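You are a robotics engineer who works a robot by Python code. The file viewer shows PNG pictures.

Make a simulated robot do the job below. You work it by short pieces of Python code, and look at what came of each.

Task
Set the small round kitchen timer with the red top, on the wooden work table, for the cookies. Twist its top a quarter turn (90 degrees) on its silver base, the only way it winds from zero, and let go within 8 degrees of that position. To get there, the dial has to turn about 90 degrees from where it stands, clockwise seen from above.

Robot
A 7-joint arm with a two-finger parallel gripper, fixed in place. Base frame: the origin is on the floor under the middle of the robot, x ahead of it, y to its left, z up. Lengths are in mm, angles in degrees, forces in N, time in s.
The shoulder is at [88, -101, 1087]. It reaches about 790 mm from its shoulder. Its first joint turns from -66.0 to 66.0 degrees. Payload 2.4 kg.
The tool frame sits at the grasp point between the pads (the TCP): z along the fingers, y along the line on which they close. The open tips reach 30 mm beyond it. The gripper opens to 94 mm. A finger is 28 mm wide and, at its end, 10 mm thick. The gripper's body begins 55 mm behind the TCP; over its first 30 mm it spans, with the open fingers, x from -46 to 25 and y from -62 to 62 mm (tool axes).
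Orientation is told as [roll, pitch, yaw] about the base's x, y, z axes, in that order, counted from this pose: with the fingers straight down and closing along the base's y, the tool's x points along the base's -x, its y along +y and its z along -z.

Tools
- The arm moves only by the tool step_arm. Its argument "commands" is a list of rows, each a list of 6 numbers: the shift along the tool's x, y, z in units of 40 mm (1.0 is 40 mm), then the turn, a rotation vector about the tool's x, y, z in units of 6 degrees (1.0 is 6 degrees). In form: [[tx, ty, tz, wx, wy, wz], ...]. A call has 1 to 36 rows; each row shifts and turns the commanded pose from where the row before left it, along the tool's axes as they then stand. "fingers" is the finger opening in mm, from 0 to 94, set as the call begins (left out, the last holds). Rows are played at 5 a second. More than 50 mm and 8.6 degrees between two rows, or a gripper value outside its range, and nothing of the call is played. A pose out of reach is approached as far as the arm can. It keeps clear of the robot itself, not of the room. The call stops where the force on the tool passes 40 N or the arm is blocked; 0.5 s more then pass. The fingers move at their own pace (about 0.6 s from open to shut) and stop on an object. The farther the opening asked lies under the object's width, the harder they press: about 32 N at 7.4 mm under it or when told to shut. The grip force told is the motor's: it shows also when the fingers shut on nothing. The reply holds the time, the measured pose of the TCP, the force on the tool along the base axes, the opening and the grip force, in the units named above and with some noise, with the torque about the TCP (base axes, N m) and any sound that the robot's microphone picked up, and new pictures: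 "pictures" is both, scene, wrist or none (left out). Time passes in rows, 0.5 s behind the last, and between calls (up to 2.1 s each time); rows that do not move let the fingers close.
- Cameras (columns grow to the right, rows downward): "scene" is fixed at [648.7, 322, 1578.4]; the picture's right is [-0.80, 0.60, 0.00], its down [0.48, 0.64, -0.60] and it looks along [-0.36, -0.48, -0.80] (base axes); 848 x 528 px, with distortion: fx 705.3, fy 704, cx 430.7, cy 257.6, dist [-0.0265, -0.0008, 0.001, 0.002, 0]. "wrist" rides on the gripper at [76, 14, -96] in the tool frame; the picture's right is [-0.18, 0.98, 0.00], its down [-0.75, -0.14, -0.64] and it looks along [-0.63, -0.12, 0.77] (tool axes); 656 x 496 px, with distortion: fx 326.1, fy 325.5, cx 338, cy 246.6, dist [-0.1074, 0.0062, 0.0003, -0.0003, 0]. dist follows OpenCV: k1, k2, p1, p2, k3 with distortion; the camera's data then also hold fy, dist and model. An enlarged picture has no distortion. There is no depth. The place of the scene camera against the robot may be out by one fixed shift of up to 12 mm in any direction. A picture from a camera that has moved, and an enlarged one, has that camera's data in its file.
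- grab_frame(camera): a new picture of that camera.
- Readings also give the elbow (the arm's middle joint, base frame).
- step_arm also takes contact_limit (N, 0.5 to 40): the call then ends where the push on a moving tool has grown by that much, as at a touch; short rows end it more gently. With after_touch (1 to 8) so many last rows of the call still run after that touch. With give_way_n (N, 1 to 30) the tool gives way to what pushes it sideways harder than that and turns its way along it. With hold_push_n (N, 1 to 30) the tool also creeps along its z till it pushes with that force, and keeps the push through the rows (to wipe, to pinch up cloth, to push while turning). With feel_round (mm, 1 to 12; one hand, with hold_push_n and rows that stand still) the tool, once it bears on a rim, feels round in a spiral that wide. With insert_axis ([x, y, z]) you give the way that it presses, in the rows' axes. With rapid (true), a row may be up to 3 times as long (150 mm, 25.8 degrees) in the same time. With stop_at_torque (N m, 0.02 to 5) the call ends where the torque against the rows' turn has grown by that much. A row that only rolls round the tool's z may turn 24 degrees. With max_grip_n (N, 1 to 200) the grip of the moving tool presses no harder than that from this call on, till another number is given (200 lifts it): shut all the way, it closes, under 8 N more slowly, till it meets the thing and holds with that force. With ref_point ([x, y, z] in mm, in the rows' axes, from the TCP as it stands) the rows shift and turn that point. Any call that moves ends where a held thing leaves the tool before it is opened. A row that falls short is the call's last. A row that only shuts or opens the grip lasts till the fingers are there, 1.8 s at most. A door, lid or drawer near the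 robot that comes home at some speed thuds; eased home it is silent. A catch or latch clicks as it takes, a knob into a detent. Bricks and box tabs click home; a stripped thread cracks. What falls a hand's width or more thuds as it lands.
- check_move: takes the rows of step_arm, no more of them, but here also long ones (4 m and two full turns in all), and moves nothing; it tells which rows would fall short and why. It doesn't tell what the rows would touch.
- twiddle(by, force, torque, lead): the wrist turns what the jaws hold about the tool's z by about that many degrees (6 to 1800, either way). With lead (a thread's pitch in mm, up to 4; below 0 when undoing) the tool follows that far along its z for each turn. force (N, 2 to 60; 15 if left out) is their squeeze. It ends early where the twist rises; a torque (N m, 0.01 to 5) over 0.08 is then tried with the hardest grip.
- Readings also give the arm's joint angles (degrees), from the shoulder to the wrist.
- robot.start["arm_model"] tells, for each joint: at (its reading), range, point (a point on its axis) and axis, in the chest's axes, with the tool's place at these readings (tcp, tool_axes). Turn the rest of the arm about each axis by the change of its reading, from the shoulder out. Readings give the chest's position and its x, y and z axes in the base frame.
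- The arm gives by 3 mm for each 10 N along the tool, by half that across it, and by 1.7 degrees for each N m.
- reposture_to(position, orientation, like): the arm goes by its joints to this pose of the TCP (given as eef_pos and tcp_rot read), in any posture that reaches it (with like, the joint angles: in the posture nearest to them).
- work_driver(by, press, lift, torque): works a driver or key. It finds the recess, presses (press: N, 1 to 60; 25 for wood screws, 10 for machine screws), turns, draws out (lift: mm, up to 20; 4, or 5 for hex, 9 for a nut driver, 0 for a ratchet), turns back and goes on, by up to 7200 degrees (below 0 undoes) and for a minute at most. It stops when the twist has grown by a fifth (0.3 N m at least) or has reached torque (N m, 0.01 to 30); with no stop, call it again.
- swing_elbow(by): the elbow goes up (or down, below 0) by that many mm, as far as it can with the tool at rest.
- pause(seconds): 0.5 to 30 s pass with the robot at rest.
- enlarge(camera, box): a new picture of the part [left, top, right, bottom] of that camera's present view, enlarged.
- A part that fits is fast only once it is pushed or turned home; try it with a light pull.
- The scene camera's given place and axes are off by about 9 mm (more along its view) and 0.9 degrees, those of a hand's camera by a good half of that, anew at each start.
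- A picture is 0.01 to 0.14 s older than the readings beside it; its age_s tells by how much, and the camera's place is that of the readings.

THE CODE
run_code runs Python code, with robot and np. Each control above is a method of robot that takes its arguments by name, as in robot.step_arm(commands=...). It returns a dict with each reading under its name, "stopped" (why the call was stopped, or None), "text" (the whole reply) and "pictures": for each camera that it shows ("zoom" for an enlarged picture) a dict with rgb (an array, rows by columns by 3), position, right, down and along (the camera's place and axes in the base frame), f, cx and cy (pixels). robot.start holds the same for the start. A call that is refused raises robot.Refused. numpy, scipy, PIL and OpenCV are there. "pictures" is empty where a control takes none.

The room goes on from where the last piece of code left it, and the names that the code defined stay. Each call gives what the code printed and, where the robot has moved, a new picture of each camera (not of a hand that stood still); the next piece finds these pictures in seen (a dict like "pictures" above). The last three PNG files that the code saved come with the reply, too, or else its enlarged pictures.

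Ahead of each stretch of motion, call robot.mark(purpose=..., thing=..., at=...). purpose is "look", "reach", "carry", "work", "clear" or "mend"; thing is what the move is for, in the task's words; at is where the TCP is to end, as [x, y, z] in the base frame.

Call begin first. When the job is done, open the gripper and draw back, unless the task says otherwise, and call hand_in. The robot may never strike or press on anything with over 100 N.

Request:
begin()

```text
The code runs in /workdir/runs/start0.
t: 0.0
eef_pos: [315.2, -159.6, 1130.2]
tcp_rot: [0.0, -0.1, -0.1]
ft_force: [-0.4, -0.8, -0.5]
moment: [-0.01, 0.02, 0.01]
gripper_width: 94.0
grip_force: 0.1
joint angles: [49.2, -34.8, -9.7, 123.3, 0.0, 66.4, -14.4]
elbow: [64.0, -96.0, 1412.2]
chest position: [-1.2, 0.2, 1118.2]
chest axes: [[1.0, 0.0002, 0.0], [-0.0002, 1.0, 0.0], [0.0, 0.0, 1.0]]
at 0 s; pictures: scene, wrist
```

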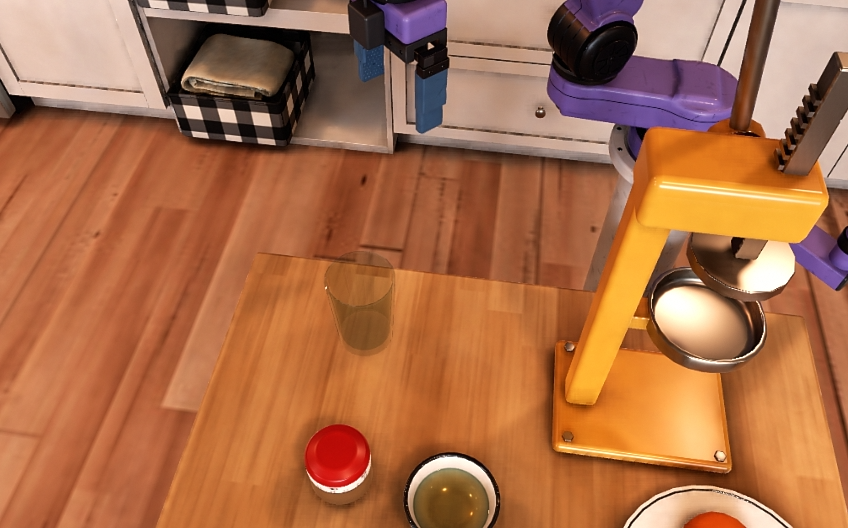

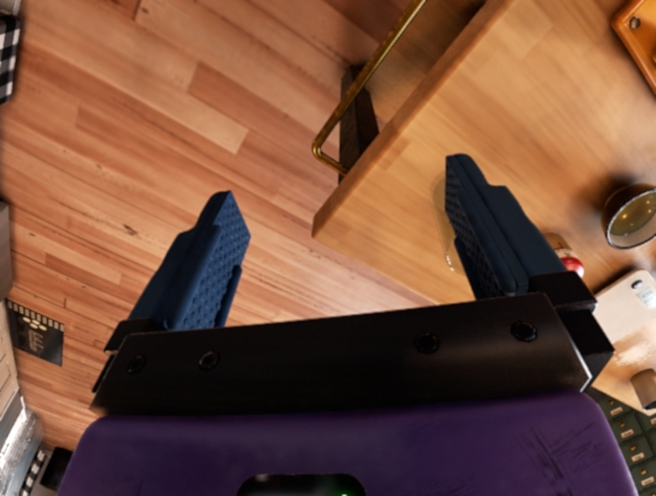

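```python
s=robot.start
print({k:v for k,v in s.items() if k not in('pictures',)})
for k,p in s['pictures'].items():
    print(k,{a:b for a,b in p.items() if a!='rgb'})
z1=robot.enlarge(camera='scene',box=[268,410,408,520])
z2=robot.enlarge(camera='wrist',box=[500,190,656,310])
for z in(z1,z2): print({a:b for a,b in z['pictures']['zoom'].items() if a!='rgb'}, z['pictures']['zoom']['rgb'].shape)
```

```text
{'stopped': None, 'text': 't: 0.0\neef_pos: [315.2, -159.6, 1130.2]\ntcp_rot: [0.0, -0.1, -0.1]\nft_force: [-0.4, -0.8, -0.5]\nmoment: [-0.01, 0.02, 0.01]\ngripper_width: 94.0\ngrip_force: 0.1\njoint angles: [49.2, -34.8, -9.7, 123.3, 0.0, 66.4, -14.4]\nelbow: [64.0, -96.0, 1412.2]\nchest position: [-1.2, 0.2, 1118.2]\nchest axes: [[1.0, 0.0002, 0.0], [-0.0002, 1.0, 0.0], [0.0, 0.0, 1.0]]', 't': 0.0, 'eef_pos': [315.2, -159.6, 1130.2], 'tcp_rot': [0.0, -0.1, -0.1], 'ft_force': [-0.4, -0.8, -0.5], 'moment': [-0.01, 0.02, 0.01], 'gripper_width': 94.0, 'grip_force': 0.1, 'joint angles': [49.2, -34.8, -9.7, 123.3, 0.0, 66.4, -14.4], 'elbow': [64.0, -96.0, 1412.2], 'chest position': [-1.2, 0.2, 1118.2], 'chest axes': [[1.0, 0.0002, 0.0], [-0.0002, 1.0, 0.0], [0.0, 0.0, 1.0]], 'arm_model': {'at': [49.22, -34.79, -9.73, 123.31, 0.0, 66.41, -14.44], 'range': [[-64.0, 64.0], [-129.0, 129.0], [-84.0, 118.0], [2.0, 147.0], [-164.0, 164.0], [-115.0, 115.0], [-172.0, 172.0]], 'point': [[0.0, 0.0, -113.0], [87.5, -101.5, -33.0], [87.5, -101.5, 0.0], [65.2, -95.7, 291.5], [151.8, -118.0, 281.4], [314.0, -159.7, 208.2], [314.0, -159.7, 145.2]], 'axis': [[0.0, 0.0, -1.0], [0.0, 0.0, -1.0], [0.2492, 0.9685, 0.0], [0.2492, 0.9685, 0.0], [0.8876, -0.2284, -0.4001], [0.2492, 0.9685, -0.0001], [0.0, -0.0001, -1.0]], 'slides': [False, False, False, False, False, False, False], 'tcp': [314.0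, -159.8, 10.2], 'tool_axes': [[-1.0, -0.0002, 0.0], [-0.0002, 1.0, -0.0001], [0.0, -0.0001, -1.0]]}}
scene {'position': array([ 648.7,  322. , 1578.4]), 'right': array([-0.7976,  0.6031,  0.    ]), 'down': array([ 0.4805,  0.6355, -0.6043]), 'along': array([-0.3645, -0.482 , -0.7968]), 'f': 705.3, 'cx': 430.7, 'cy': 257.6, 'fy': 704.0, 'dist': array([-0.0265, -0.0008,  0.001 ,  0.002 ,  0.    ]), 'model': 'radial', 'age_s': 0.062}
wrist {'position': array([ 237.6, -145.8, 1227.1]), 'right': array([1.839e-01, 9.830e-01, 1.000e-04]), 'down': array([ 0.7534, -0.141 ,  0.6421]), 'along': array([ 0.6312, -0.118 , -0.7666]), 'f': 326.1, 'cx': 338.0, 'cy': 246.6, 'fy': 325.5, 'dist': array([-0.1074,  0.0062,  0.0003, -0.0003,  0.    ]), 'model': 'radial', 'age_s': 0.048}
{'position': array([ 648.7,  322. , 1578.4]), 'right': array([-0.7976,  0.6031,  0.    ]), 'down': array([ 0.4805,  0.6355, -0.6043]), 'along': array([-0.3645, -0.482 , -0.7968]), 'f': 3337.6, 'cx': 865.5, 'cy': -723.3, 'age_s': 0.062} (527, 848, 3)
{'position': array([ 237.6, -145.8, 1227.1]), 'right': array([1.839e-01, 9.830e-01, 1.000e-04]), 'down': array([ 0.7534, -0.141 ,  0.6421]), 'along': array([ 0.6312, -0.118 , -0.7666]), 'f': 1074.3, 'cx': -549.1, 'cy': 238.2, 'age_s': 0.048} (502, 656, 3)
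at 0 s; pictures: 002_zoom.png, 003_zoom.png
```

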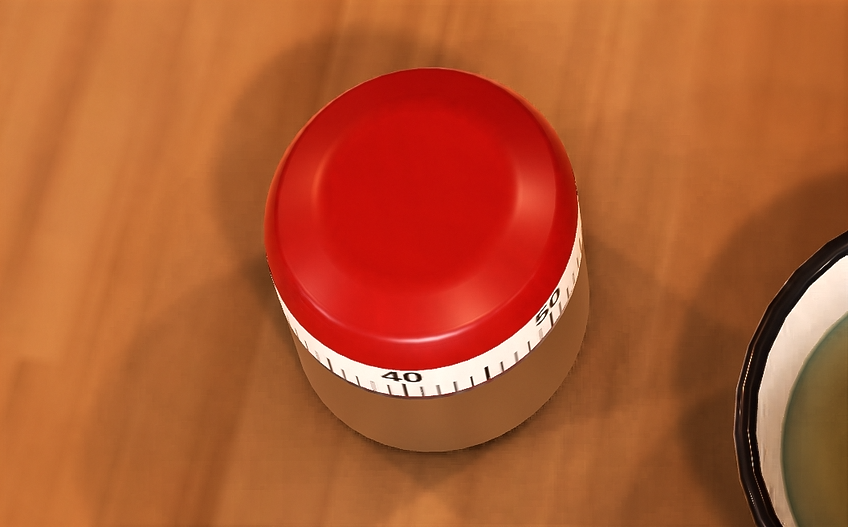

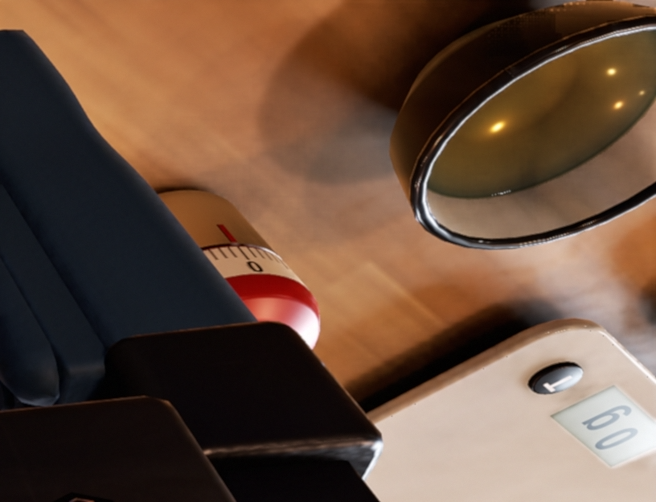

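```python
import cv2
from PIL import Image
from scipy.spatial.transform import Rotation as Rot
def Kd(p):
    K=np.array([[p['f'],0,p['cx']],[0,p.get('fy',p['f']),p['cy']],[0,0,1.]])
    return K,np.array(p.get('dist',np.zeros(5)),float)
def Rc(p):
    M=np.array([p['right'],p['down'],p['along']]).T
    u,_,v=np.linalg.svd(M); return u@v
def ray(p,uv):
    K,d=Kd(p)
    x=cv2.undistortPointsIter(np.array([[uv]],float),K,d,None,None,(3,100,1e-9))[0,0]
    v=Rc(p)@np.array([x[0],x[1],1]); return np.array(p['position'],float),v/np.linalg.norm(v)
def proj(p,X):
    K,d=Kd(p); X=(np.atleast_2d(X)-p['position'])@Rc(p)
    return cv2.projectPoints(X.astype(float),np.zeros(3),np.zeros(3),K,d)[0][:,0]
def tri(*rs):
    A=np.zeros((3,3));b=np.zeros(3)
    for o,v in rs:
        M=np.eye(3)-np.outer(v,v);A+=M;b+=M@o
    X=np.linalg.solve(A,b)
    return X,[np.linalg.norm(np.cross(X-o,v)) for o,v in rs]
def onz(p,uv,z):
    o,v=ray(p,uv);return o+v*(z-o[2])/v[2]
S0=s['pictures']['scene'];W0=s['pictures']['wrist'];Z1=z1['pictures']['zoom'];Z2=z2['pictures']['zoom']
print('corner',tri(ray(S0,(257.5,253)),ray(W0,(313,236))))
print('bowl',tri(ray(S0,(452,497)),ray(W0,(636,216))))
print('bolt',tri(ray(S0,(570,346)),ray(W0,(635,24))))
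Image.fromarray(S0['rgb']).resize((1696,1056),Image.LANCZOS).save('s.png')
Image.fromarray(W0['rgb']).resize((1312,992),Image.LANCZOS).save('w.png')
```

```text
corner (array([ 497.88934679, -230.49328263,  884.27252244]), [np.float64(2.874580966396758), np.float64(2.8745809663967585)])
bowl (array([500.43422822, 166.77219447, 935.29719451]), [np.float64(5.36768005412441), np.float64(5.367680054124382)])
bolt (array([291.41527426, 110.52166105, 917.24907387]), [np.float64(7.6774206467278105), np.float64(7.677420646727839)])
at 0 s; pictures: s.png, w.png
```

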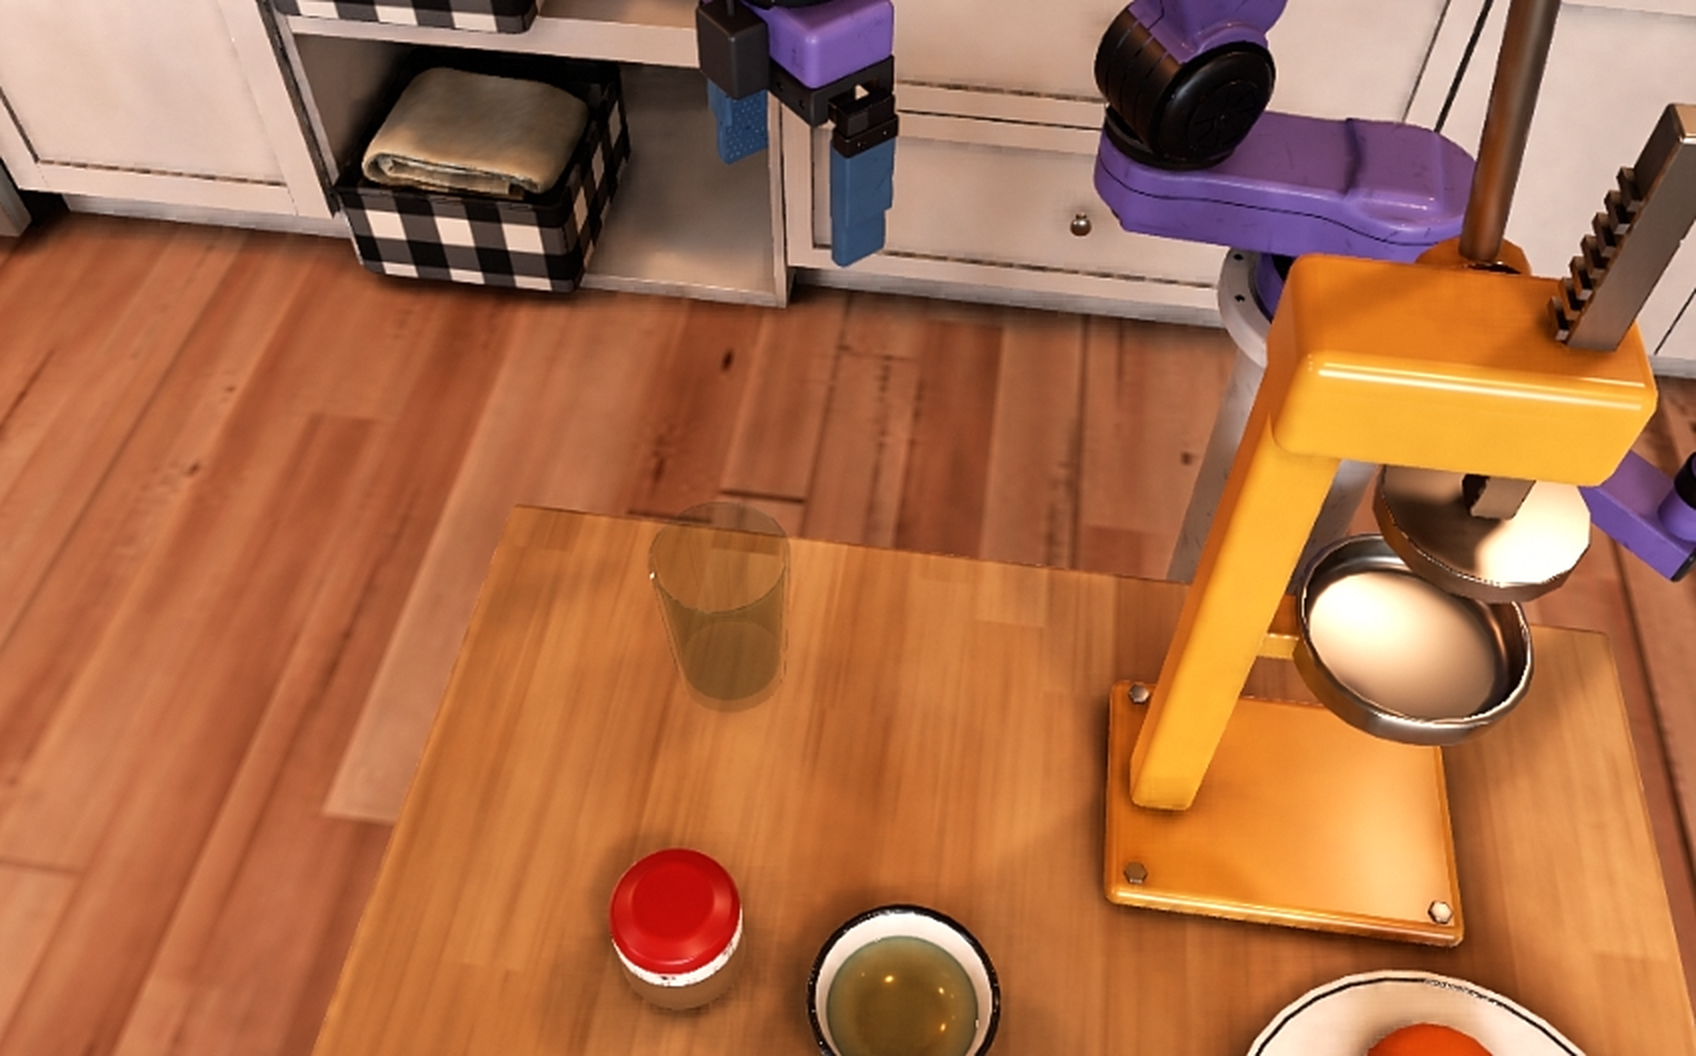

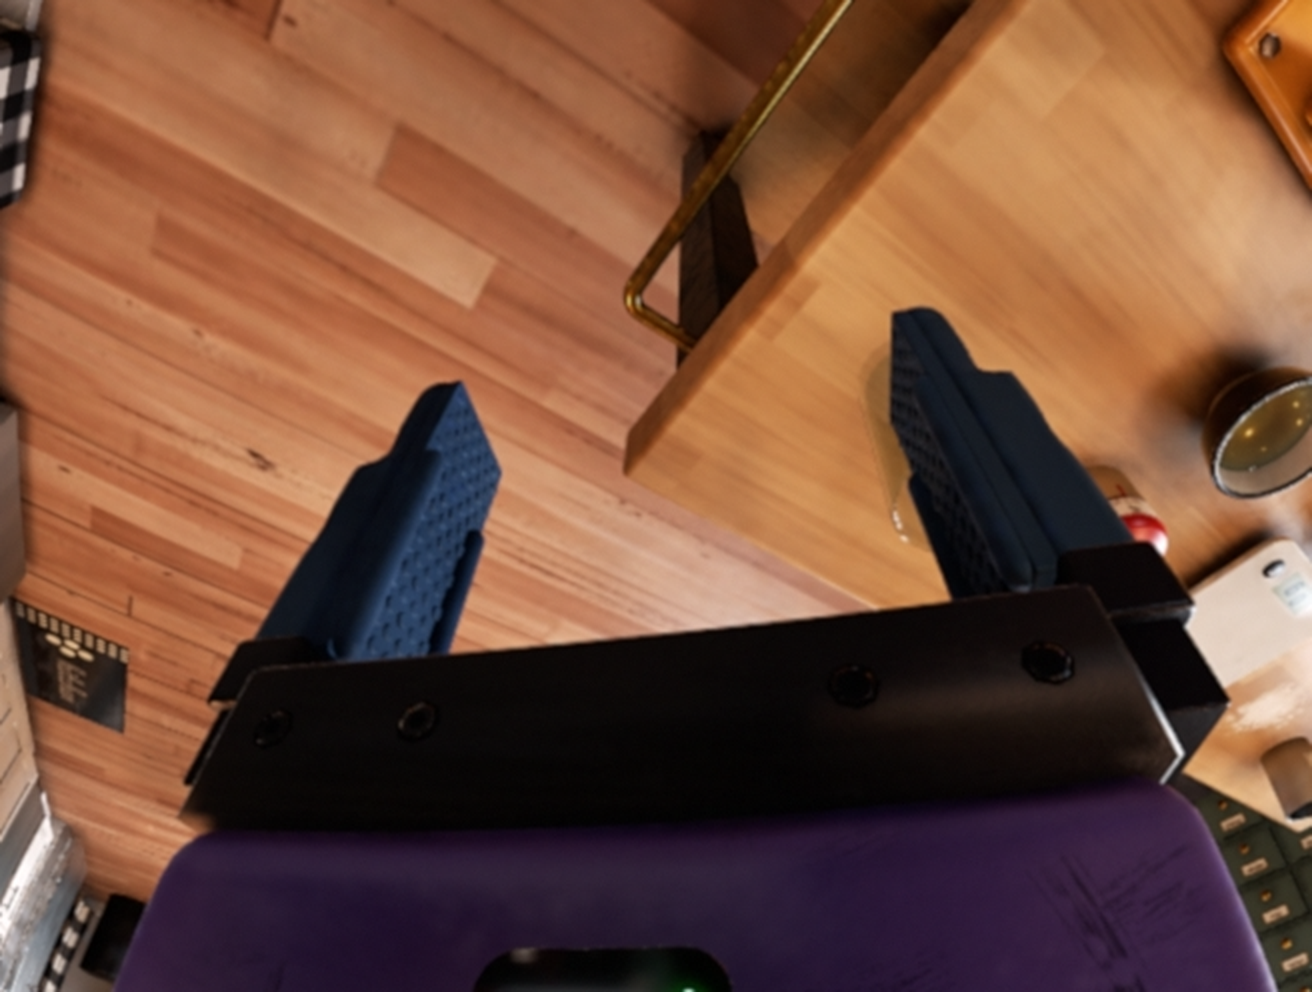

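```python
for zt in (885,895,905):
    print('zt',zt)
    print(' timer base front',onz(Z1,(445,452),zt))
    for h in (50,60,70): print('  top',h,onz(Z1,(419,195),zt+h))
    print(' width',np.linalg.norm(onz(Z1,(265,240),zt+45)-onz(Z1,(578,205),zt+45)))
    print(' glass base',onz(S0,(366,331),zt),'top',onz(S0,(360,278),zt+110))
    print(' wrist timer base',onz(Z2,(195,190),zt))
    print(' press', onz(S0,(555,343),zt),onz(S0,(552,450),zt),onz(S0,(731,472),zt), 'column',onz(S0,(580,398),zt+15))
    for h in (250,300,350): print('  press head',h,onz(S0,(650,130),zt+h),onz(S0,(655,180),zt+h),onz(S0,(742,130),zt+h))
```

```text
zt 885
 timer base front [583.60401672  92.458846   885.        ]
  top 50 [564.80951932  62.8854005  935.        ]
  top 60 [566.11338131  66.91267124 945.        ]
  top 70 [567.4172433   70.93994198 955.        ]
 width 62.655733625633395
 glass base [454.25104106 -57.93212599 885.        ] top [454.8708713  -53.49928916 995.        ]
 wrist timer base [549.35377922  99.01332557 885.        ]
 press [292.6637648   83.98181624 885.        ] [381.86749513 174.71693732 885.        ] [254.20617544 300.89011832 885.        ] column [325.1710527  153.76320934 900.        ]
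  press head 250 [ 196.61028083   57.50604035 1135.        ] [ 240.73711207  103.18314995 1135.        ] [ 128.50543224  108.42261967 1135.        ]
  press head 300 [ 247.59017699   87.33170112 1185.        ] [ 286.74104621  127.85803155 1185.        ] [ 187.1651715   132.50667248 1185.        ]
  press head 350 [ 298.57007315  117.15736188 1235.        ] [ 332.74498035  152.53291315 1235.        ] [ 245.82491076  156.59072529 1235.        ]
zt 895
 timer base front [584.54281083  95.76921742 895.        ]
  top 50 [566.11338131  66.91267124 945.        ]
  top 60 [567.4172433   70.93994198 955.        ]
  top 70 [568.7211053   74.96721272 965.        ]
 width 61.689420645595945
 glass base [457.05532371 -52.45286257 895.        ] top [ 458.19327666  -47.06289408 1005.        ]
 wrist timer base [540.24083625  91.85713365 895.        ]
 press [297.7984091   87.41444075 895.        ] [385.71567085 176.84100802 895.        ] [259.89544317 301.19455849 895.        ] column [329.94005251 156.24311487 910.        ]
  press head 250 [ 206.80626006   63.4711725  1145.        ] [ 249.9378989   108.11812627 1145.        ] [ 140.23738009  113.23943023 1145.        ]
  press head 300 [ 257.78615622   93.29683327 1195.        ] [ 295.94183304  132.79300787 1195.        ] [ 198.89711935  137.32348304 1195.        ]
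  press head 350 [ 308.76605238  123.12249403 1245.        ] [ 341.94576717  157.46788947 1245.        ] [ 257.55685861  161.40753585 1245.        ]
zt 905
 timer base front [585.48160494  99.07958883 905.        ]
  top 50 [567.4172433   70.93994198 955.        ]
  top 60 [568.7211053   74.96721272 965.        ]
  top 70 [570.02496729  78.99448346 975.        ]
 width 60.72310766555829
 glass base [459.85960636 -46.97359914 905.        ] top [ 461.51568202  -40.626499   1015.        ]
 wrist timer base [531.12789327  84.70094173 905.        ]
 press [302.93305339  90.84706527 905.        ] [389.56384658 178.96507873 905.        ] [265.58471091 301.49899867 905.        ] column [334.70905233 158.72302039 920.        ]
  press head 250 [ 217.00223929   69.43630466 1155.        ] [ 259.13868573  113.05310259 1155.        ] [ 151.96932794  118.05624079 1155.        ]
  press head 300 [ 267.98213545   99.26196542 1205.        ] [ 305.14261986  137.72798419 1205.        ] [ 210.6290672   142.14029361 1205.        ]
  press head 350 [ 318.96203162  129.08762618 1255.        ] [ 351.146554    162.40286579 1255.        ] [ 269.28880646  166.22434642 1255.        ]
at 0 s; pictures: none, as the robot has not moved
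```

```python
R0=np.diag([-1.,1,-1])
def Rof(rpy): return Rot.from_euler('xyz',rpy,degrees=True).as_matrix()@R0
def rows_to(p0,Ra,p1,Rb,n,ease=True):
    p0=np.array(p0,float);p1=np.array(p1,float)
    rv=Rot.from_matrix(Ra.T@Rb).as_rotvec()
    u=np.linspace(0,1,n+1)
    if ease: u=0.35*u+0.65*(3*u**2-2*u**3)
    rows=[]
    for a,b in zip(u[:-1],u[1:]):
        Rk=Ra@Rot.from_rotvec(rv*a).as_matrix()
        rows.append([float(x) for x in list(Rk.T@((p1-p0)*(b-a))/40)+list(np.degrees(rv)*(b-a)/6)])
    return rows
P1=[566,70,1035];Y1=45
r1=rows_to(s['eef_pos'],Rof(s['tcp_rot']),P1,Rof([0,0,Y1]),13)
print(np.round(r1,2))
print(robot.check_move(commands=r1+[[0,0,2,0,0,0],[0,0,0,0,0,7.5],[0,0,0,0,0,7.5]])['text'])
# handle of the press: lies in a vertical plane along the press's axis
for zp in (1180,1220,1260):
    a=onz(S0,(742,130),zp); n=np.array([0.70,0.713,0]); o,v=ray(S0,(768,0)); b=o+v*((a-o)@n)/(v@n); d=(b-a)/np.linalg.norm(b-a)
    print(a,b,d,a+300*d)
```

```text
[[-0.24  0.22  0.09 -0.    0.   -0.28]
 [-0.37  0.32  0.14 -0.    0.   -0.43]
 [-0.49  0.39  0.18 -0.    0.   -0.55]
 [-0.6   0.42  0.21 -0.    0.   -0.64]
 [-0.69  0.42  0.23 -0.    0.   -0.71]
 [-0.76  0.38  0.24 -0.    0.   -0.75]
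 [-0.8   0.33  0.24 -0.    0.   -0.77]
 [-0.81  0.26  0.24 -0.    0.   -0.75]
 [-0.78  0.18  0.23 -0.    0.   -0.71]
 [-0.72  0.11  0.2  -0.    0.   -0.64]
 [-0.62  0.06  0.17 -0.    0.   -0.55]
 [-0.49  0.02  0.14 -0.    0.   -0.43]
 [-0.32 -0.    0.09 -0.    0.   -0.28]]
every row is in reach
[ 181.29919757  130.0982672  1180.        ] [ 197.40252458  114.28854925 1298.99164049] [ 0.13296156 -0.13053729  0.98248727] [ 221.18766474   90.93707924 1474.74618156]
[ 228.22698898  149.36550945 1220.        ] [ 242.71351609  135.14311257 1327.04468863] [ 0.13296156 -0.13053729  0.98248727] [ 268.11545615  110.20432149 1514.74618156]
[ 275.15478039  168.6327517  1260.        ] [ 288.02450759  155.9976759  1355.09773677] [ 0.13296156 -0.13053729  0.98248727] [ 315.04324756  129.47156374 1554.74618156]
at 0 s; pictures: scene, wrist
```

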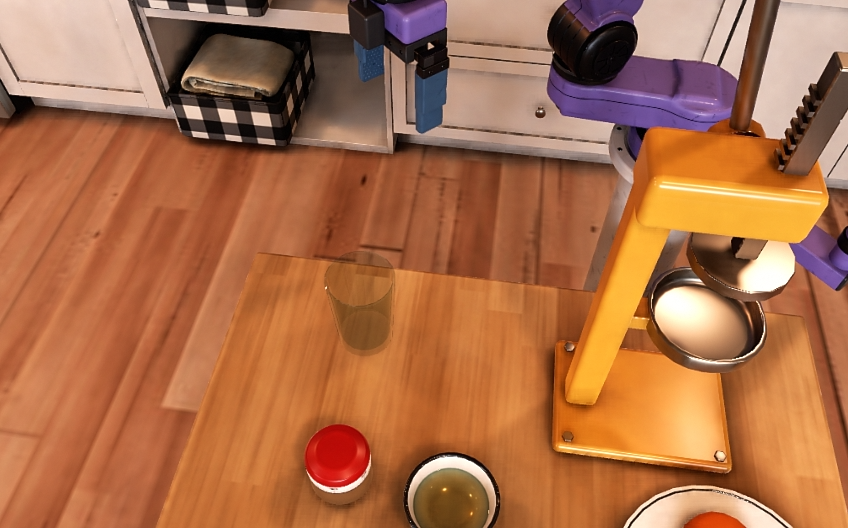

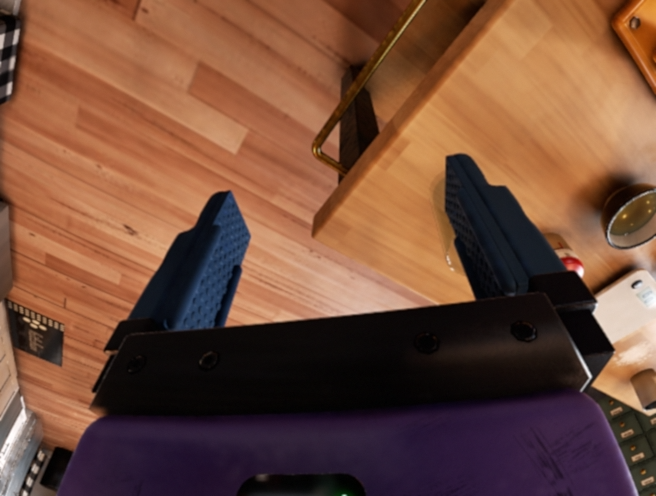

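```python
def rows_path(ps,Rs):
    rows=[]
    for i in range(len(ps)-1):
        rows.append([float(x) for x in list(Rs[i].T@(np.array(ps[i+1])-ps[i])/40)+list(np.degrees(Rot.from_matrix(Rs[i].T@Rs[i+1]).as_rotvec())/6)])
    return rows
u=np.linspace(0,1,15);u=0.35*u+0.65*(3*u**2-2*u**3)
p0=np.array(s['eef_pos']);P1=np.array([566,70,1025.])
ps=[p0+(P1-p0)*np.array([1-(1-a)**1.2,1-(1-a)**1.2,a**3]) for a in u]
Rs=[Rof([0,0,45*a]) for a in u]
robot.mark(purpose='reach',thing='kitchen timer with the red top',at=[566,70,1025])
r=robot.step_arm(commands=rows_path(ps,Rs),fingers=94,pictures='both')
print(r['text'])
```

```text
t: 3.2
eef_pos: [563.9, 71.0, 1024.0]
tcp_rot: [0.3, -0.1, 44.9]
ft_force: [-1.0, 0.5, 0.3]
moment: [0.02, 0.01, 0.01]
gripper_width: 94.0
grip_force: 0.2
joint angles: [19.9, -34.7, 39.4, 79.3, 0.3, 61.4, -30.3]
elbow: [324.7, 7.7, 1327.1]
joints allow a turn about the tool's z of: [210.0, -140.0]
chest position: [-1.2, 0.2, 1118.2]
chest axes: [[1.0, 0.0, 0.0], [0.0, 1.0, 0.0], [0.0, 0.0, 1.0]]
at 3 s; pictures: scene, wrist
```

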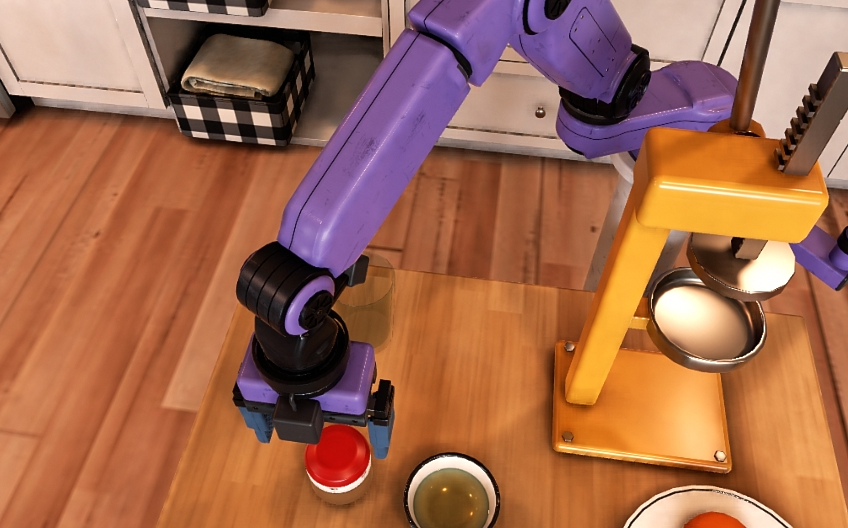

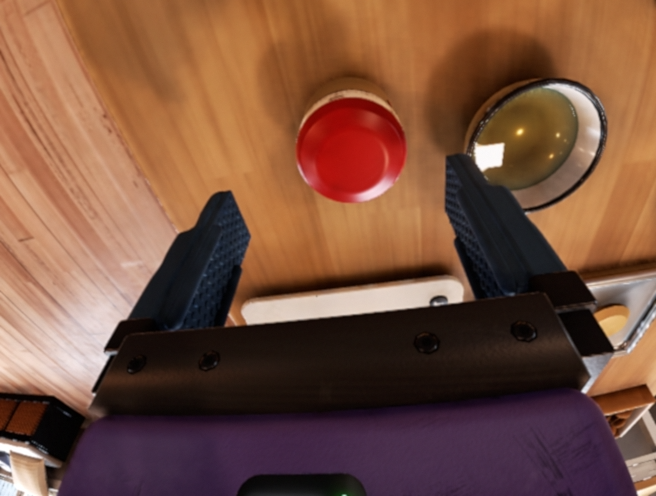

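```python
S1=seen['scene'];W1=seen['wrist']
a=robot.enlarge(camera='wrist',box=[255,65,450,212]);ZW=a['pictures']['zoom']
b=robot.enlarge(camera='scene',box=[215,385,425,520]);ZS=b['pictures']['zoom']
c=robot.enlarge(camera='wrist',box=[180,100,510,330]);ZF=c['pictures']['zoom']
print(a['text'])
for p in (W1,ZW,ZS,ZF): print({k:v for k,v in p.items() if k!='rgb'})
```

```text
3.20 times; it has an f, cx and cy of its own
{'position': array([ 500.6,   26.2, 1120.7]), 'right': array([-0.5636,  0.826 ,  0.0048]), 'down': array([0.6344, 0.4292, 0.643 ]), 'along': array([ 0.529 ,  0.3654, -0.7659]), 'f': 326.1, 'cx': 338.0, 'cy': 246.6, 'fy': 325.5, 'dist': array([-0.1074,  0.0062,  0.0003, -0.0003,  0.    ]), 'model': 'radial', 'age_s': 0.042}
{'position': array([ 500.6,   26.2, 1120.7]), 'right': array([-0.5636,  0.826 ,  0.0048]), 'down': array([0.6344, 0.4292, 0.643 ]), 'along': array([ 0.529 ,  0.3654, -0.7659]), 'f': 1042.1, 'cx': 278.1, 'cy': 612.3, 'age_s': 0.042}
{'position': array([ 648.7,  322. , 1578.4]), 'right': array([-0.7976,  0.6031,  0.    ]), 'down': array([ 0.4805,  0.6355, -0.6043]), 'along': array([-0.3645, -0.482 , -0.7968]), 'f': 2716.7, 'cx': 853.8, 'cy': -492.0, 'age_s': 0.056}
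{'position': array([ 500.6,   26.2, 1120.7]), 'right': array([-0.5636,  0.826 ,  0.0048]), 'down': array([0.6344, 0.4292, 0.643 ]), 'along': array([ 0.529 ,  0.3654, -0.7659]), 'f': 613.4, 'cx': 312.7, 'cy': 315.5, 'age_s': 0.042}
at 3 s; pictures: 008_zoom.png, 009_zoom.png, 010_zoom.png
```

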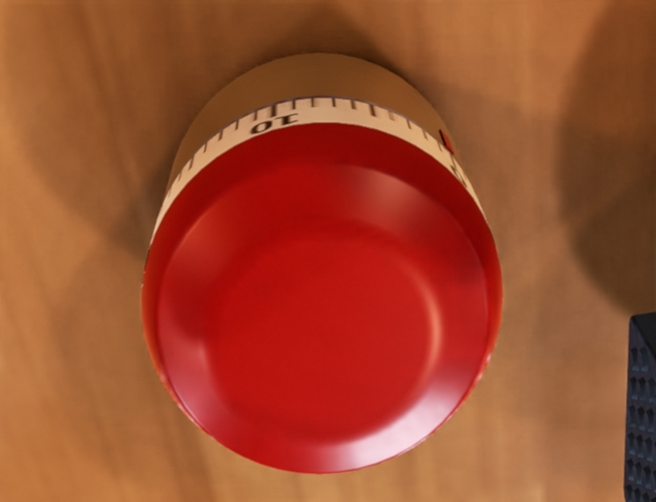

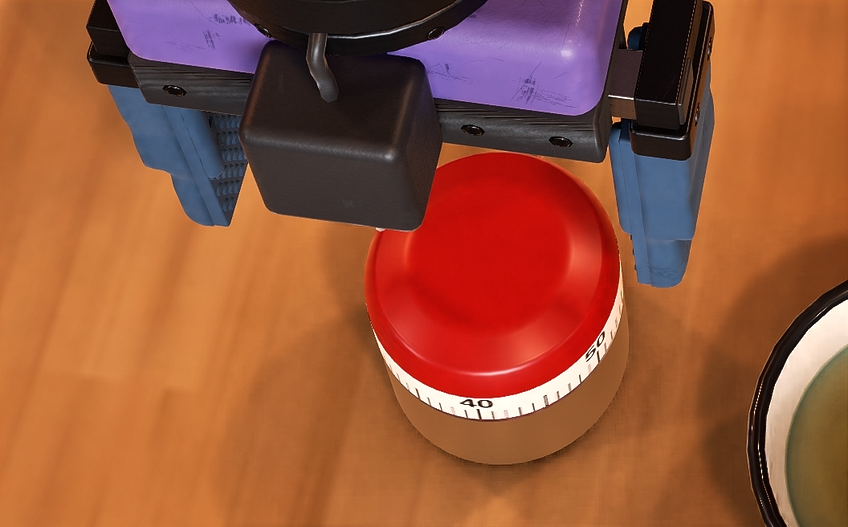

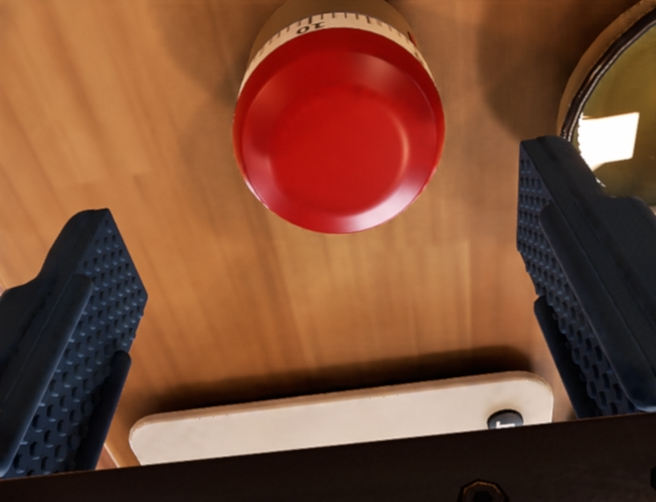

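```python
from scipy.optimize import least_squares
Pt=np.array(r['eef_pos']);Rt=Rof(r['tcp_rot'])
tips=np.array([[14,-47,30],[-14,-47,30],[14,47,30],[-14,47,30],[-14,57,30],[-14,-57,30]],float)
T=Pt+tips@Rt.T
print('wrist',proj(ZF,T));print('scene',proj(ZS,T))
print('cam in tool',Rt.T@(ZF['position']-Pt), r['pictures']['wrist']['position'])
T0=np.array(s['eef_pos'])+tips@Rof(s['tcp_rot']).T
print('scene0 x2',proj(S0,T0)*2)
print('top',tri(ray(ZW,(322,338)),ray(Z1,(419,195))))
rings_s={'bottom':[(330,411),(370,439),(410,450),(445,452),(490,442),(530,417),(565,376)],
 'seam':[(300,344),(330,371),(370,391),(405,398),(440,396),(490,381),(530,354),(555,325),(575,285)],
 'red':[(300,321),(330,348),(370,366),(405,371),(440,368),(485,354),(525,326),(555,288),(572,250)]}
rings_w={'bottom':[(200,111),(235,79),(280,58),(325,53),(370,62),(410,85),(435,113)],
 'seam':[(180,172),(215,134),(255,110),(295,99),(335,97),(372,104),(407,119),(436,141)],
 'red':[(165,214),(200,173),(240,143),(285,127),(325,123),(370,128),(410,145),(450,174),(478,208)]}
def circ(p,pts,z):
    X=np.array([onz(p,q,z)[:2] for q in pts])
    f=least_squares(lambda v:np.linalg.norm(X-v[:2],axis=1)-v[2],[566,70,30]);return f.x.round(1),np.std(f.fun).round(2)
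for k,z in (('bottom',895),('seam',925),('red',935)):
    print(k,circ(Z1,rings_s[k],z),circ(ZW,rings_w[k],z))
def res(v):
    out=[]
    for i,k in enumerate(('bottom','seam','red')):
        for p,rg in((Z1,rings_s),(ZW,rings_w)):
            X=np.array([onz(p,q,v[3+i])[:2] for q in rg[k]]);out+=list(np.linalg.norm(X-v[:2],axis=1)-v[2])
    return out
f=least_squares(res,[566,70,30,895,925,935]);print(f.x,np.std(f.fun))
```

```text
wrist [[108.21402227 204.44410208]
 [150.19082999 296.82406599]
 [518.76176016 133.98241438]
 [515.52934148 241.51414296]
 [557.61265769 235.14299701]
 [114.27486411 302.26151439]]
scene [[300.98630489  98.0997035 ]
 [268.57071087 212.00028037]
 [700.3461919  150.25783811]
 [678.57326128 267.16950441]
 [722.85374071 273.12780805]
 [225.60573319 206.21898833]]
cam in tool [ 76.29206838  13.45488387 -96.76417933] [ 500.6   26.2 1120.7]
scene0 x2 [[784.88565487 121.42396175]
 [742.02241213 141.0650805 ]
 [890.90763509 213.14554538]
 [846.75590564 235.37971938]
 [858.71757528 246.15920343]
 [731.64298729 131.72490292]]
top (array([563.96335092,  74.28671017, 956.3793574 ]), [np.float64(4.542749393945847), np.float64(4.542749393946034)])
bottom (array([568.6,  69.9,  30.4]), np.float64(0.15)) (array([560.5,  77.9,  31.5]), np.float64(0.05))
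seam (array([567.4,  68.5,  31.3]), np.float64(0.08)) (array([561.6,  78.2,  32.1]), np.float64(0.03))
red (array([566.7,  67.5,  30.6]), np.float64(0.06)) (array([563.8,  79.9,  33.2]), np.float64(0.12))
[564.7542391   73.78435914  39.69728184 932.48460191 963.19032771
 977.72636779] 2.136893758169542
at 3 s; pictures: none, as the robot has not moved
```

```python
def adj(p,d):
    q=dict(p);R=Rc(p);R2=R@Rot.from_rotvec(np.radians(d[3:])).as_matrix()
    q['position']=p['position']+R@d[:3];q['right'],q['down'],q['along']=R2.T;return q
def res(v,show=False):
    ds,dw=v[:6],v[6:12];c=v[12:14];rb,rs=v[14:16];zs=v[16:19];zt=v[19]
    out=list(ds/[5,5,8,.6,.6,.6])+list(dw/[3,3,4,.35,.35,.35])
    out+=list(((proj(adj(ZF,dw),T[:4])-[(108,209),(147,295),(520,141),(517,247)])/2.5).ravel())
    out+=list(((proj(adj(ZS,ds),T[[1,3]])-[(229,226),(637,284)])/4).ravel())
    out+=list(((proj(adj(S0,ds),T0[[1,3]])-np.array([(729,163),(834,258)])/2)/1.5).ravel())
    for i,k in enumerate(('bottom','seam','red')):
        for p,rg in((adj(Z1,ds),rings_s),(adj(ZW,dw),rings_w)):
            X=np.array([onz(p,q,zs[i])[:2] for q in rg[k]]);out+=list((np.linalg.norm(X-c,axis=1)-(rb if i==0 else rs))/0.4)
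    out+=list((onz(adj(Z1,ds),(419,195),zt)[:2]-c)/1)+list((onz(adj(ZW,dw),(322,340),zt)[:2]-c)/1)
    out+=list((onz(adj(S0,ds),(257.5,253),zs[0])-onz(adj(W0,dw),(313,236),zs[0]))[:2]/2.5)
    out+=[tri(ray(adj(S0,ds),(569.5,346)),ray(adj(W0,dw),(635,22.5)))[1][0]/1.5]
    if show: print(np.round(out,1))
    return np.array(out)
f=least_squares(res,[0]*12+[562,77,31,31.5,895,925,935,955]);v=f.x;print(v.round(2));res(v,True)
print(np.sqrt(np.diag(np.linalg.inv(f.jac.T@f.jac))).round(2))
ds,dw=v[:6],v[6:12];C=v[12:14]
def overlay(p,rings,name):
    im=p['rgb'].copy();th=np.linspace(0,2*np.pi,120)
    for rr,z in rings:
        for q in proj(p,np.c_[C[0]+rr*np.cos(th),C[1]+rr*np.sin(th),np.full(120,z)]): cv2.circle(im,(int(round(q[0])),int(round(q[1]))),1,(0,255,0),-1)
    Image.fromarray(im).save(name)
rg=[(v[14],v[16]),(v[15],v[17]),(v[15],v[18]),(v[15]-1.5,v[18]+13),(19.5,v[19])]
overlay(adj(Z1,ds),rg,'o1.png');overlay(adj(ZW,dw),rg,'o2.png')
```

```text
[-8.1000e-01  5.2000e-01 -1.2430e+01  6.9000e-01  8.5000e-01 -6.7000e-01
  4.0000e-01 -1.8800e+00 -6.0000e-02 -3.7000e-01 -6.0000e-02 -4.7000e-01
  5.5853e+02  7.5410e+01  2.9950e+01  3.0670e+01  8.9977e+02  9.3393e+02
  9.4916e+02  9.5990e+02]
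[-0.2  0.1 -1.6  1.1  1.4 -1.1  0.1 -0.6 -0.  -1.  -0.2 -1.3  0.  -0.9
  1.   1.5 -0.3 -0.3 -0.7 -0.1  0.6 -0.  -0.3 -0.2  0.  -0.3 -1.  -0.6
  0.9 -0.  -0.8 -0.3  0.3 -0.1 -0.1  0.1 -0.5 -0.5 -0.4  0.1  0.6  0.7
  1.   0.1 -0.1 -0.1 -0.4 -0.1  0.2  0.2  0.6 -0.1  0.   0.1 -0.1 -0.
 -0.1 -0.1 -0.3 -0.7 -0.2  0.1  0.  -0.1  0.3  0.1 -0.2  0.1  0.2 -0.3
  0.4  0.3  0.1  0.2 -0.5 -0.5 -0.1 -0.4 -0.  -0.  -0.2  1.9  0.3  0.1]
[2.99 3.59 2.32 0.28 0.25 0.17 0.76 0.68 0.82 0.24 0.25 0.23 0.39 0.37
 0.37 0.29 1.86 1.45 1.32 1.78]
at 3 s; pictures: o1.png, o2.png
```

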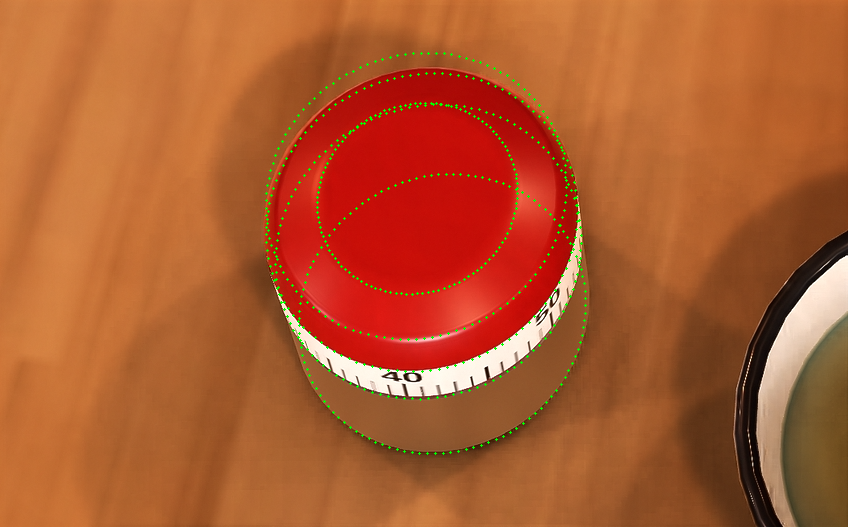

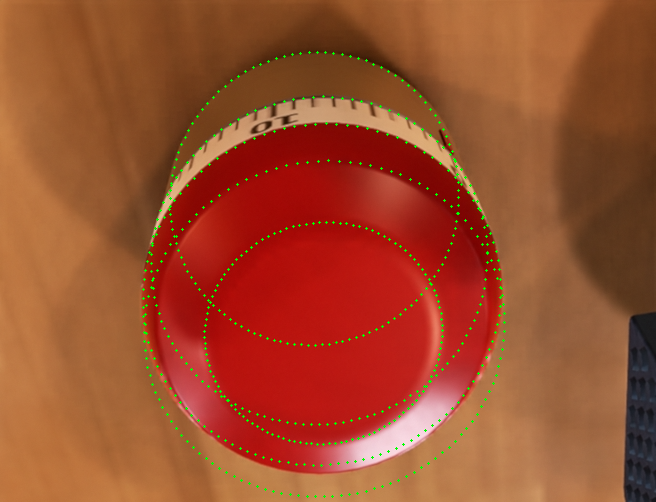

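```python
from scipy import ndimage as ndi
def redmask(p):
    im=cv2.GaussianBlur(p['rgb'].astype(np.float32),(0,0),1)
    R_,G_,B_=im[...,0],im[...,1],im[...,2]
    m=((G_-B_)/(R_-B_+1e-3)<0.17)&(R_-G_>18)
    m=ndi.binary_opening(m,iterations=2);l,n=ndi.label(m);m=l==(1+np.argmax(ndi.sum(m,l,range(1,n+1))))
    m=ndi.binary_fill_holes(m)
    c=max(cv2.findContours(m.astype(np.uint8),cv2.RETR_EXTERNAL,cv2.CHAIN_APPROX_NONE)[0],key=len)[:,0]
    return c
cs=redmask(Z1);cw=redmask(ZW)
for p,c,n,bx in((Z1,cs,'o1.png',(230,40,630,480)),(ZW,cw,'o2.png',(110,30,540,490))):
    im=np.array(Image.fromarray(p['rgb']).crop(bx).resize(((bx[2]-bx[0])*2,(bx[3]-bx[1])*2),Image.LANCZOS))
    for q in c[::12]: cv2.circle(im,(int((q[0]-bx[0])*2),int((q[1]-bx[1])*2)),1,(0,255,0),-1)
    Image.fromarray(im).save(n)
```

```text
at 3 s; pictures: o1.png, o2.png
```

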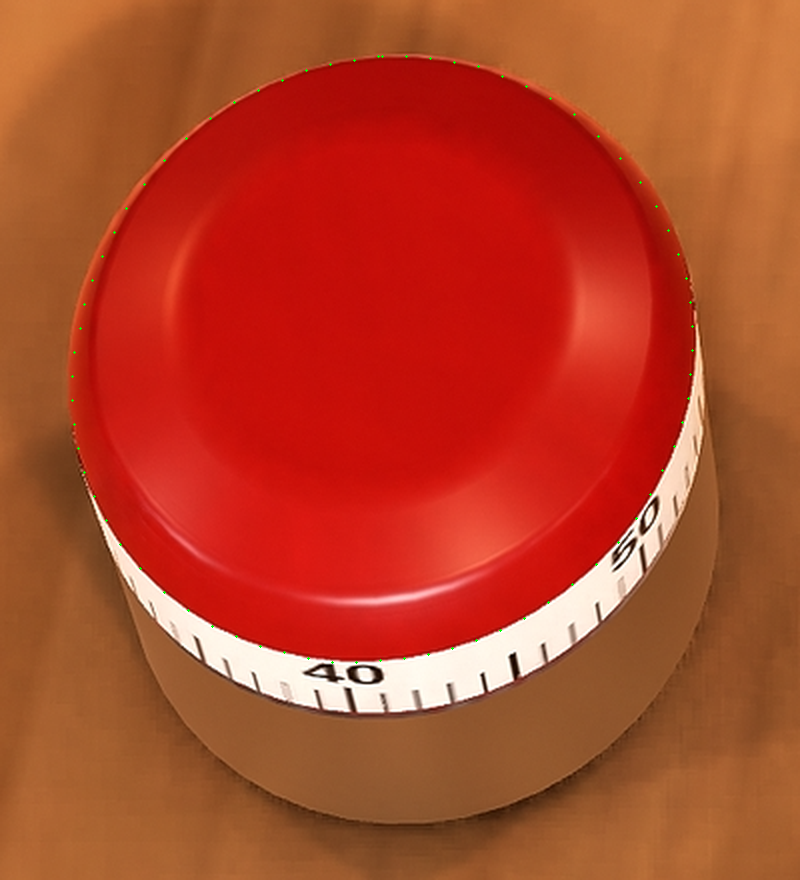

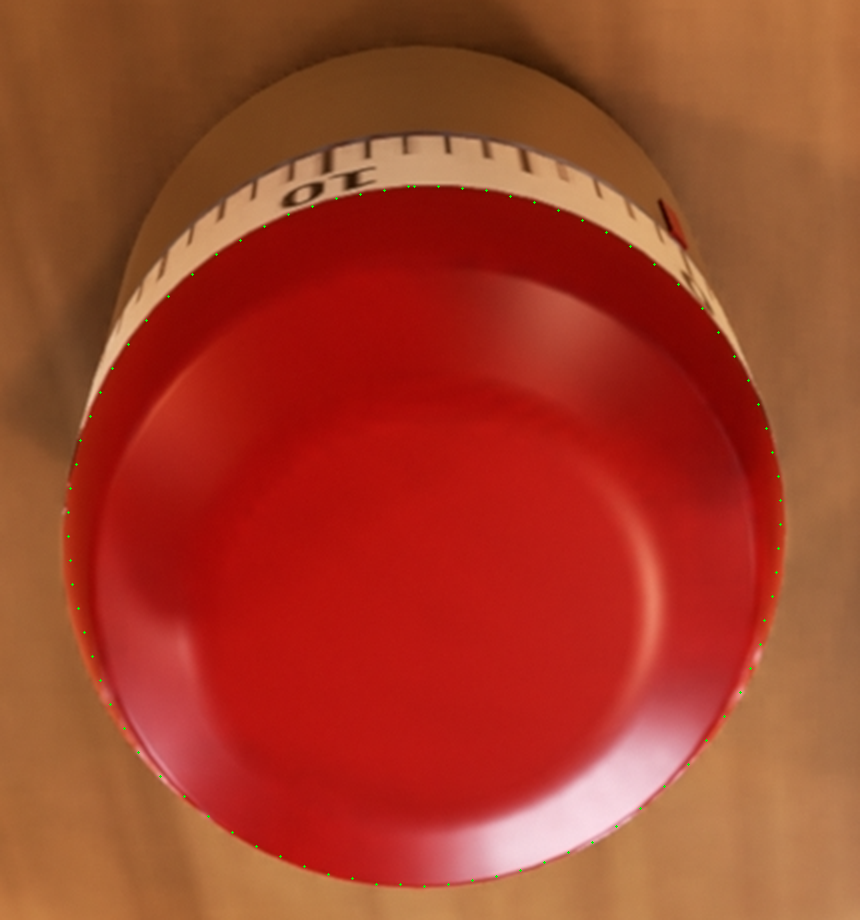

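```python
cvs=lambda q:(230+q[0]/2-.25,40+q[1]/2-.25);cvw=lambda q:(110+q[0]/2-.25,30+q[1]/2-.25)
rings_s['sh']=[cvs(q) for q in[(400,55),(300,77),(95,340),(652,300),(375,601),(200,545),(480,572),(600,460)]]
rings_w['sh']=[cvw(q) for q in[(420,887),(280,858),(560,862),(97,590),(755,560),(430,262),(560,288),(170,385)]]
rings_s['red']=[tuple(q) for q in cs[::25] if q[1]>300];rings_w['red']=[tuple(q) for q in cw[::30] if q[1]<210]
tk_s={k:cvs(q) for k,q in{35:(204,665),37:(259,696),40:(353,713),42:(420,712),45:(517,680),47:(575,644),50:(646,572)}.items()}
tk_w={k:cvw(q) for k,q in{10:(326,148),8:(405,135),5:(524,149),3:(596,179),2:(629,200),12:(252,180),15:(161,260)}.items()}
def res(v,show=False):
    ds,dw=v[:6],v[6:12];c=v[12:14];rr=[v[14],v[15],v[15],v[16]];zs=v[17:21];a0=v[21]
    out=list(ds/[5,5,8,.6,.6,.6])+list(dw/[3,3,4,.35,.35,.35])
    out+=list(((proj(adj(ZF,dw),T[:4])-[(108,209),(147,295),(520,141),(517,247)])/2.5).ravel())
    out+=list(((proj(adj(ZS,ds),T[[1,3]])-[(229,226),(637,284)])/4).ravel())
    out+=list(((proj(adj(S0,ds),T0[[1,3]])-np.array([(729,163),(834,258)])/2)/1.5).ravel())
    for i,k in enumerate(('bottom','seam','red','sh')):
        for p,rg in((adj(Z1,ds),rings_s),(adj(ZW,dw),rings_w)):
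            X=np.array([onz(p,q,zs[i])[:2] for q in rg[k]]);out+=list((np.linalg.norm(X-c,axis=1)-rr[i])/0.4)
    for p,tk in((adj(Z1,ds),tk_s),(adj(ZW,dw),tk_w)):
        for k,q in tk.items():
            a=np.radians(a0+6*k);out+=list((onz(p,q,zs[1])[:2]-c-rr[1]*np.array([np.cos(a),np.sin(a)]))/0.4)
    out+=list((onz(adj(S0,ds),(257.5,253),zs[0])-onz(adj(W0,dw),(313,236),zs[0]))[:2]/2.5)
    out+=[tri(ray(adj(S0,ds),(569.5,346)),ray(adj(W0,dw),(635,22.5)))[1][0]/1.5]
    a=np.radians(a0);out+=list((proj(adj(Z2,dw),[c[0]+rr[1]*np.cos(a),c[1]+rr[1]*np.sin(a),zs[1]])[0]-(238,244))/6)
    if show: print(np.round(out,1))
    return np.array(out)
f=least_squares(res,[0]*12+[562,77,31,31.5,27,895,925,935,950,180]);v=f.x
np.set_printoptions(suppress=True,linewidth=150);print(v.round(2));res(v,True)
print(np.sqrt(np.diag(np.linalg.inv(f.jac.T@f.jac))).round(2))
ds,dw=v[:6],v[6:12];C=v[12:14]
rg=list(zip([v[14],v[15],v[15],v[16]],v[17:21]))
overlay(adj(Z1,ds),rg,'o1.png');overlay(adj(ZW,dw),rg,'o2.png');overlay(adj(Z2,dw),rg,'o3.png')
```

```text
[  0.5   -0.08 -12.09   0.62   0.75  -0.62   0.71  -1.72  -0.22  -0.32  -0.19  -0.52 558.63  75.37  30.    31.1   27.41 899.4  935.51 950.4  957.45
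 170.18]
[ 0.1 -0.  -1.5  1.   1.3 -1.   0.2 -0.6 -0.1 -0.9 -0.5 -1.5  0.2 -0.9  1.2  1.4 -0.3 -0.3 -0.7 -0.   0.5 -0.1 -0.4 -0.3 -0.1 -0.5 -1.2 -0.8  0.8
 -0.1 -0.9 -0.4  0.2 -0.2 -0.1  0.4 -0.2 -0.3 -0.3  0.1  0.5  0.5  0.4 -0.1  0.2  0.4  0.2  0.6  0.7  0.6  0.5 -0.4  0.1  0.4  0.2  0.2 -0.  -0.2
 -0.6 -0.5 -0.2  0.1  0.  -0.1  0.3  0.   0.3  0.1  0.1  0.1  0.4  0.1  0.3  0.1 -0.4 -0.7 -1.1 -0.7 -0.4 -0.3  0.1  0.2  1.6 -0.  -0.1 -0.9  1.1
 -1.1  0.5 -1.9 -0.6 -0.6  0.6 -0.3 -0.5  1.   0.5  0.4 -0.2  0.4  0.2  0.4  0.  -0.6  0.3 -0.1 -0.  -0.4 -0.2 -0.4 -0.4 -0.3 -0.3 -0.2 -0.2  0.
 -0.   0.4  0.   0.5  0.1  0.6 -0.  -0.3  1.2  0.4  1.9  0.5  0.2 -0.7 -0.2]
[2.83 3.43 2.27 0.27 0.23 0.16 0.61 0.64 0.68 0.22 0.19 0.19 0.37 0.34 0.36 0.21 0.16 1.81 1.09 1.   0.9  0.28]
at 3 s; pictures: o1.png, o2.png, o3.png
```

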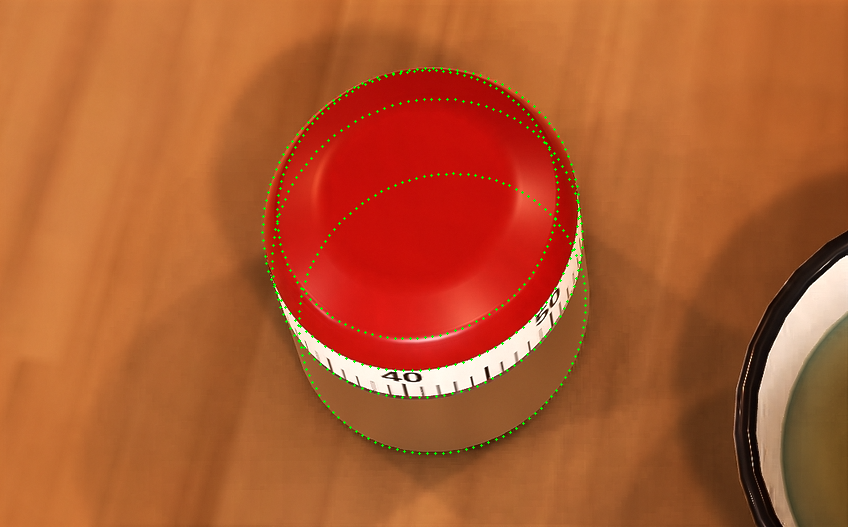

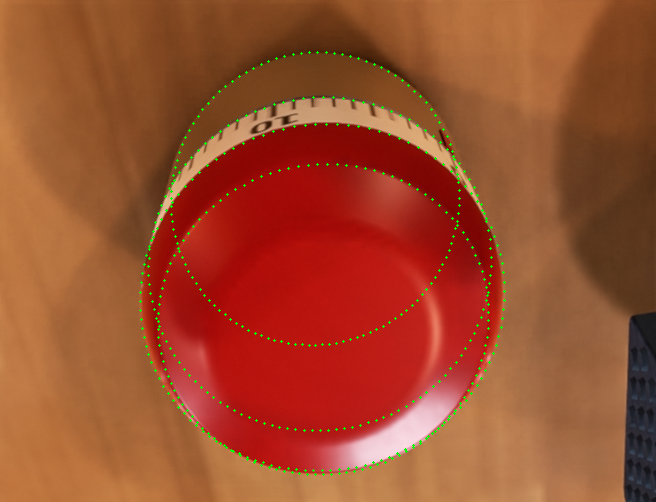

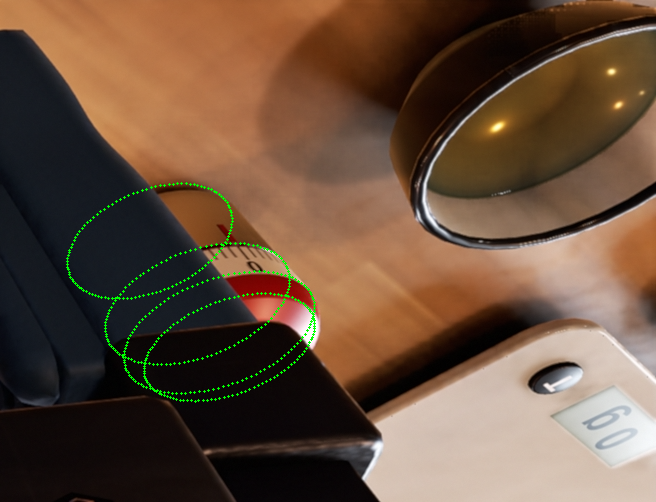

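```python
bs=[(404,497),(417,467),(452,453),(485,468),(500,500),(494,524)]
bw=[(468,150),(490,104),(545,78),(590,92),(607,128),(585,183),(540,209)]
def rb(b):
    o=[]
    for p,pts in((adj(S1,ds),bs),(adj(W1,dw),bw)):
        X=np.array([onz(p,q,b[2])[:2] for q in pts]);o+=list(np.linalg.norm(X-b[:2],axis=1)-b[3])
    return o
fb=least_squares(rb,[500,167,935,45]);print(fb.x,np.std(fb.fun),'rim from timer centre',np.linalg.norm(fb.x[:2]-C)-fb.x[3])
```

```text
[495.26695237 169.60978594 939.29278147  44.67733024] 1.0250505004020016 rim from timer centre 68.88843546308584
at 3 s; pictures: none, as the robot has not moved
```

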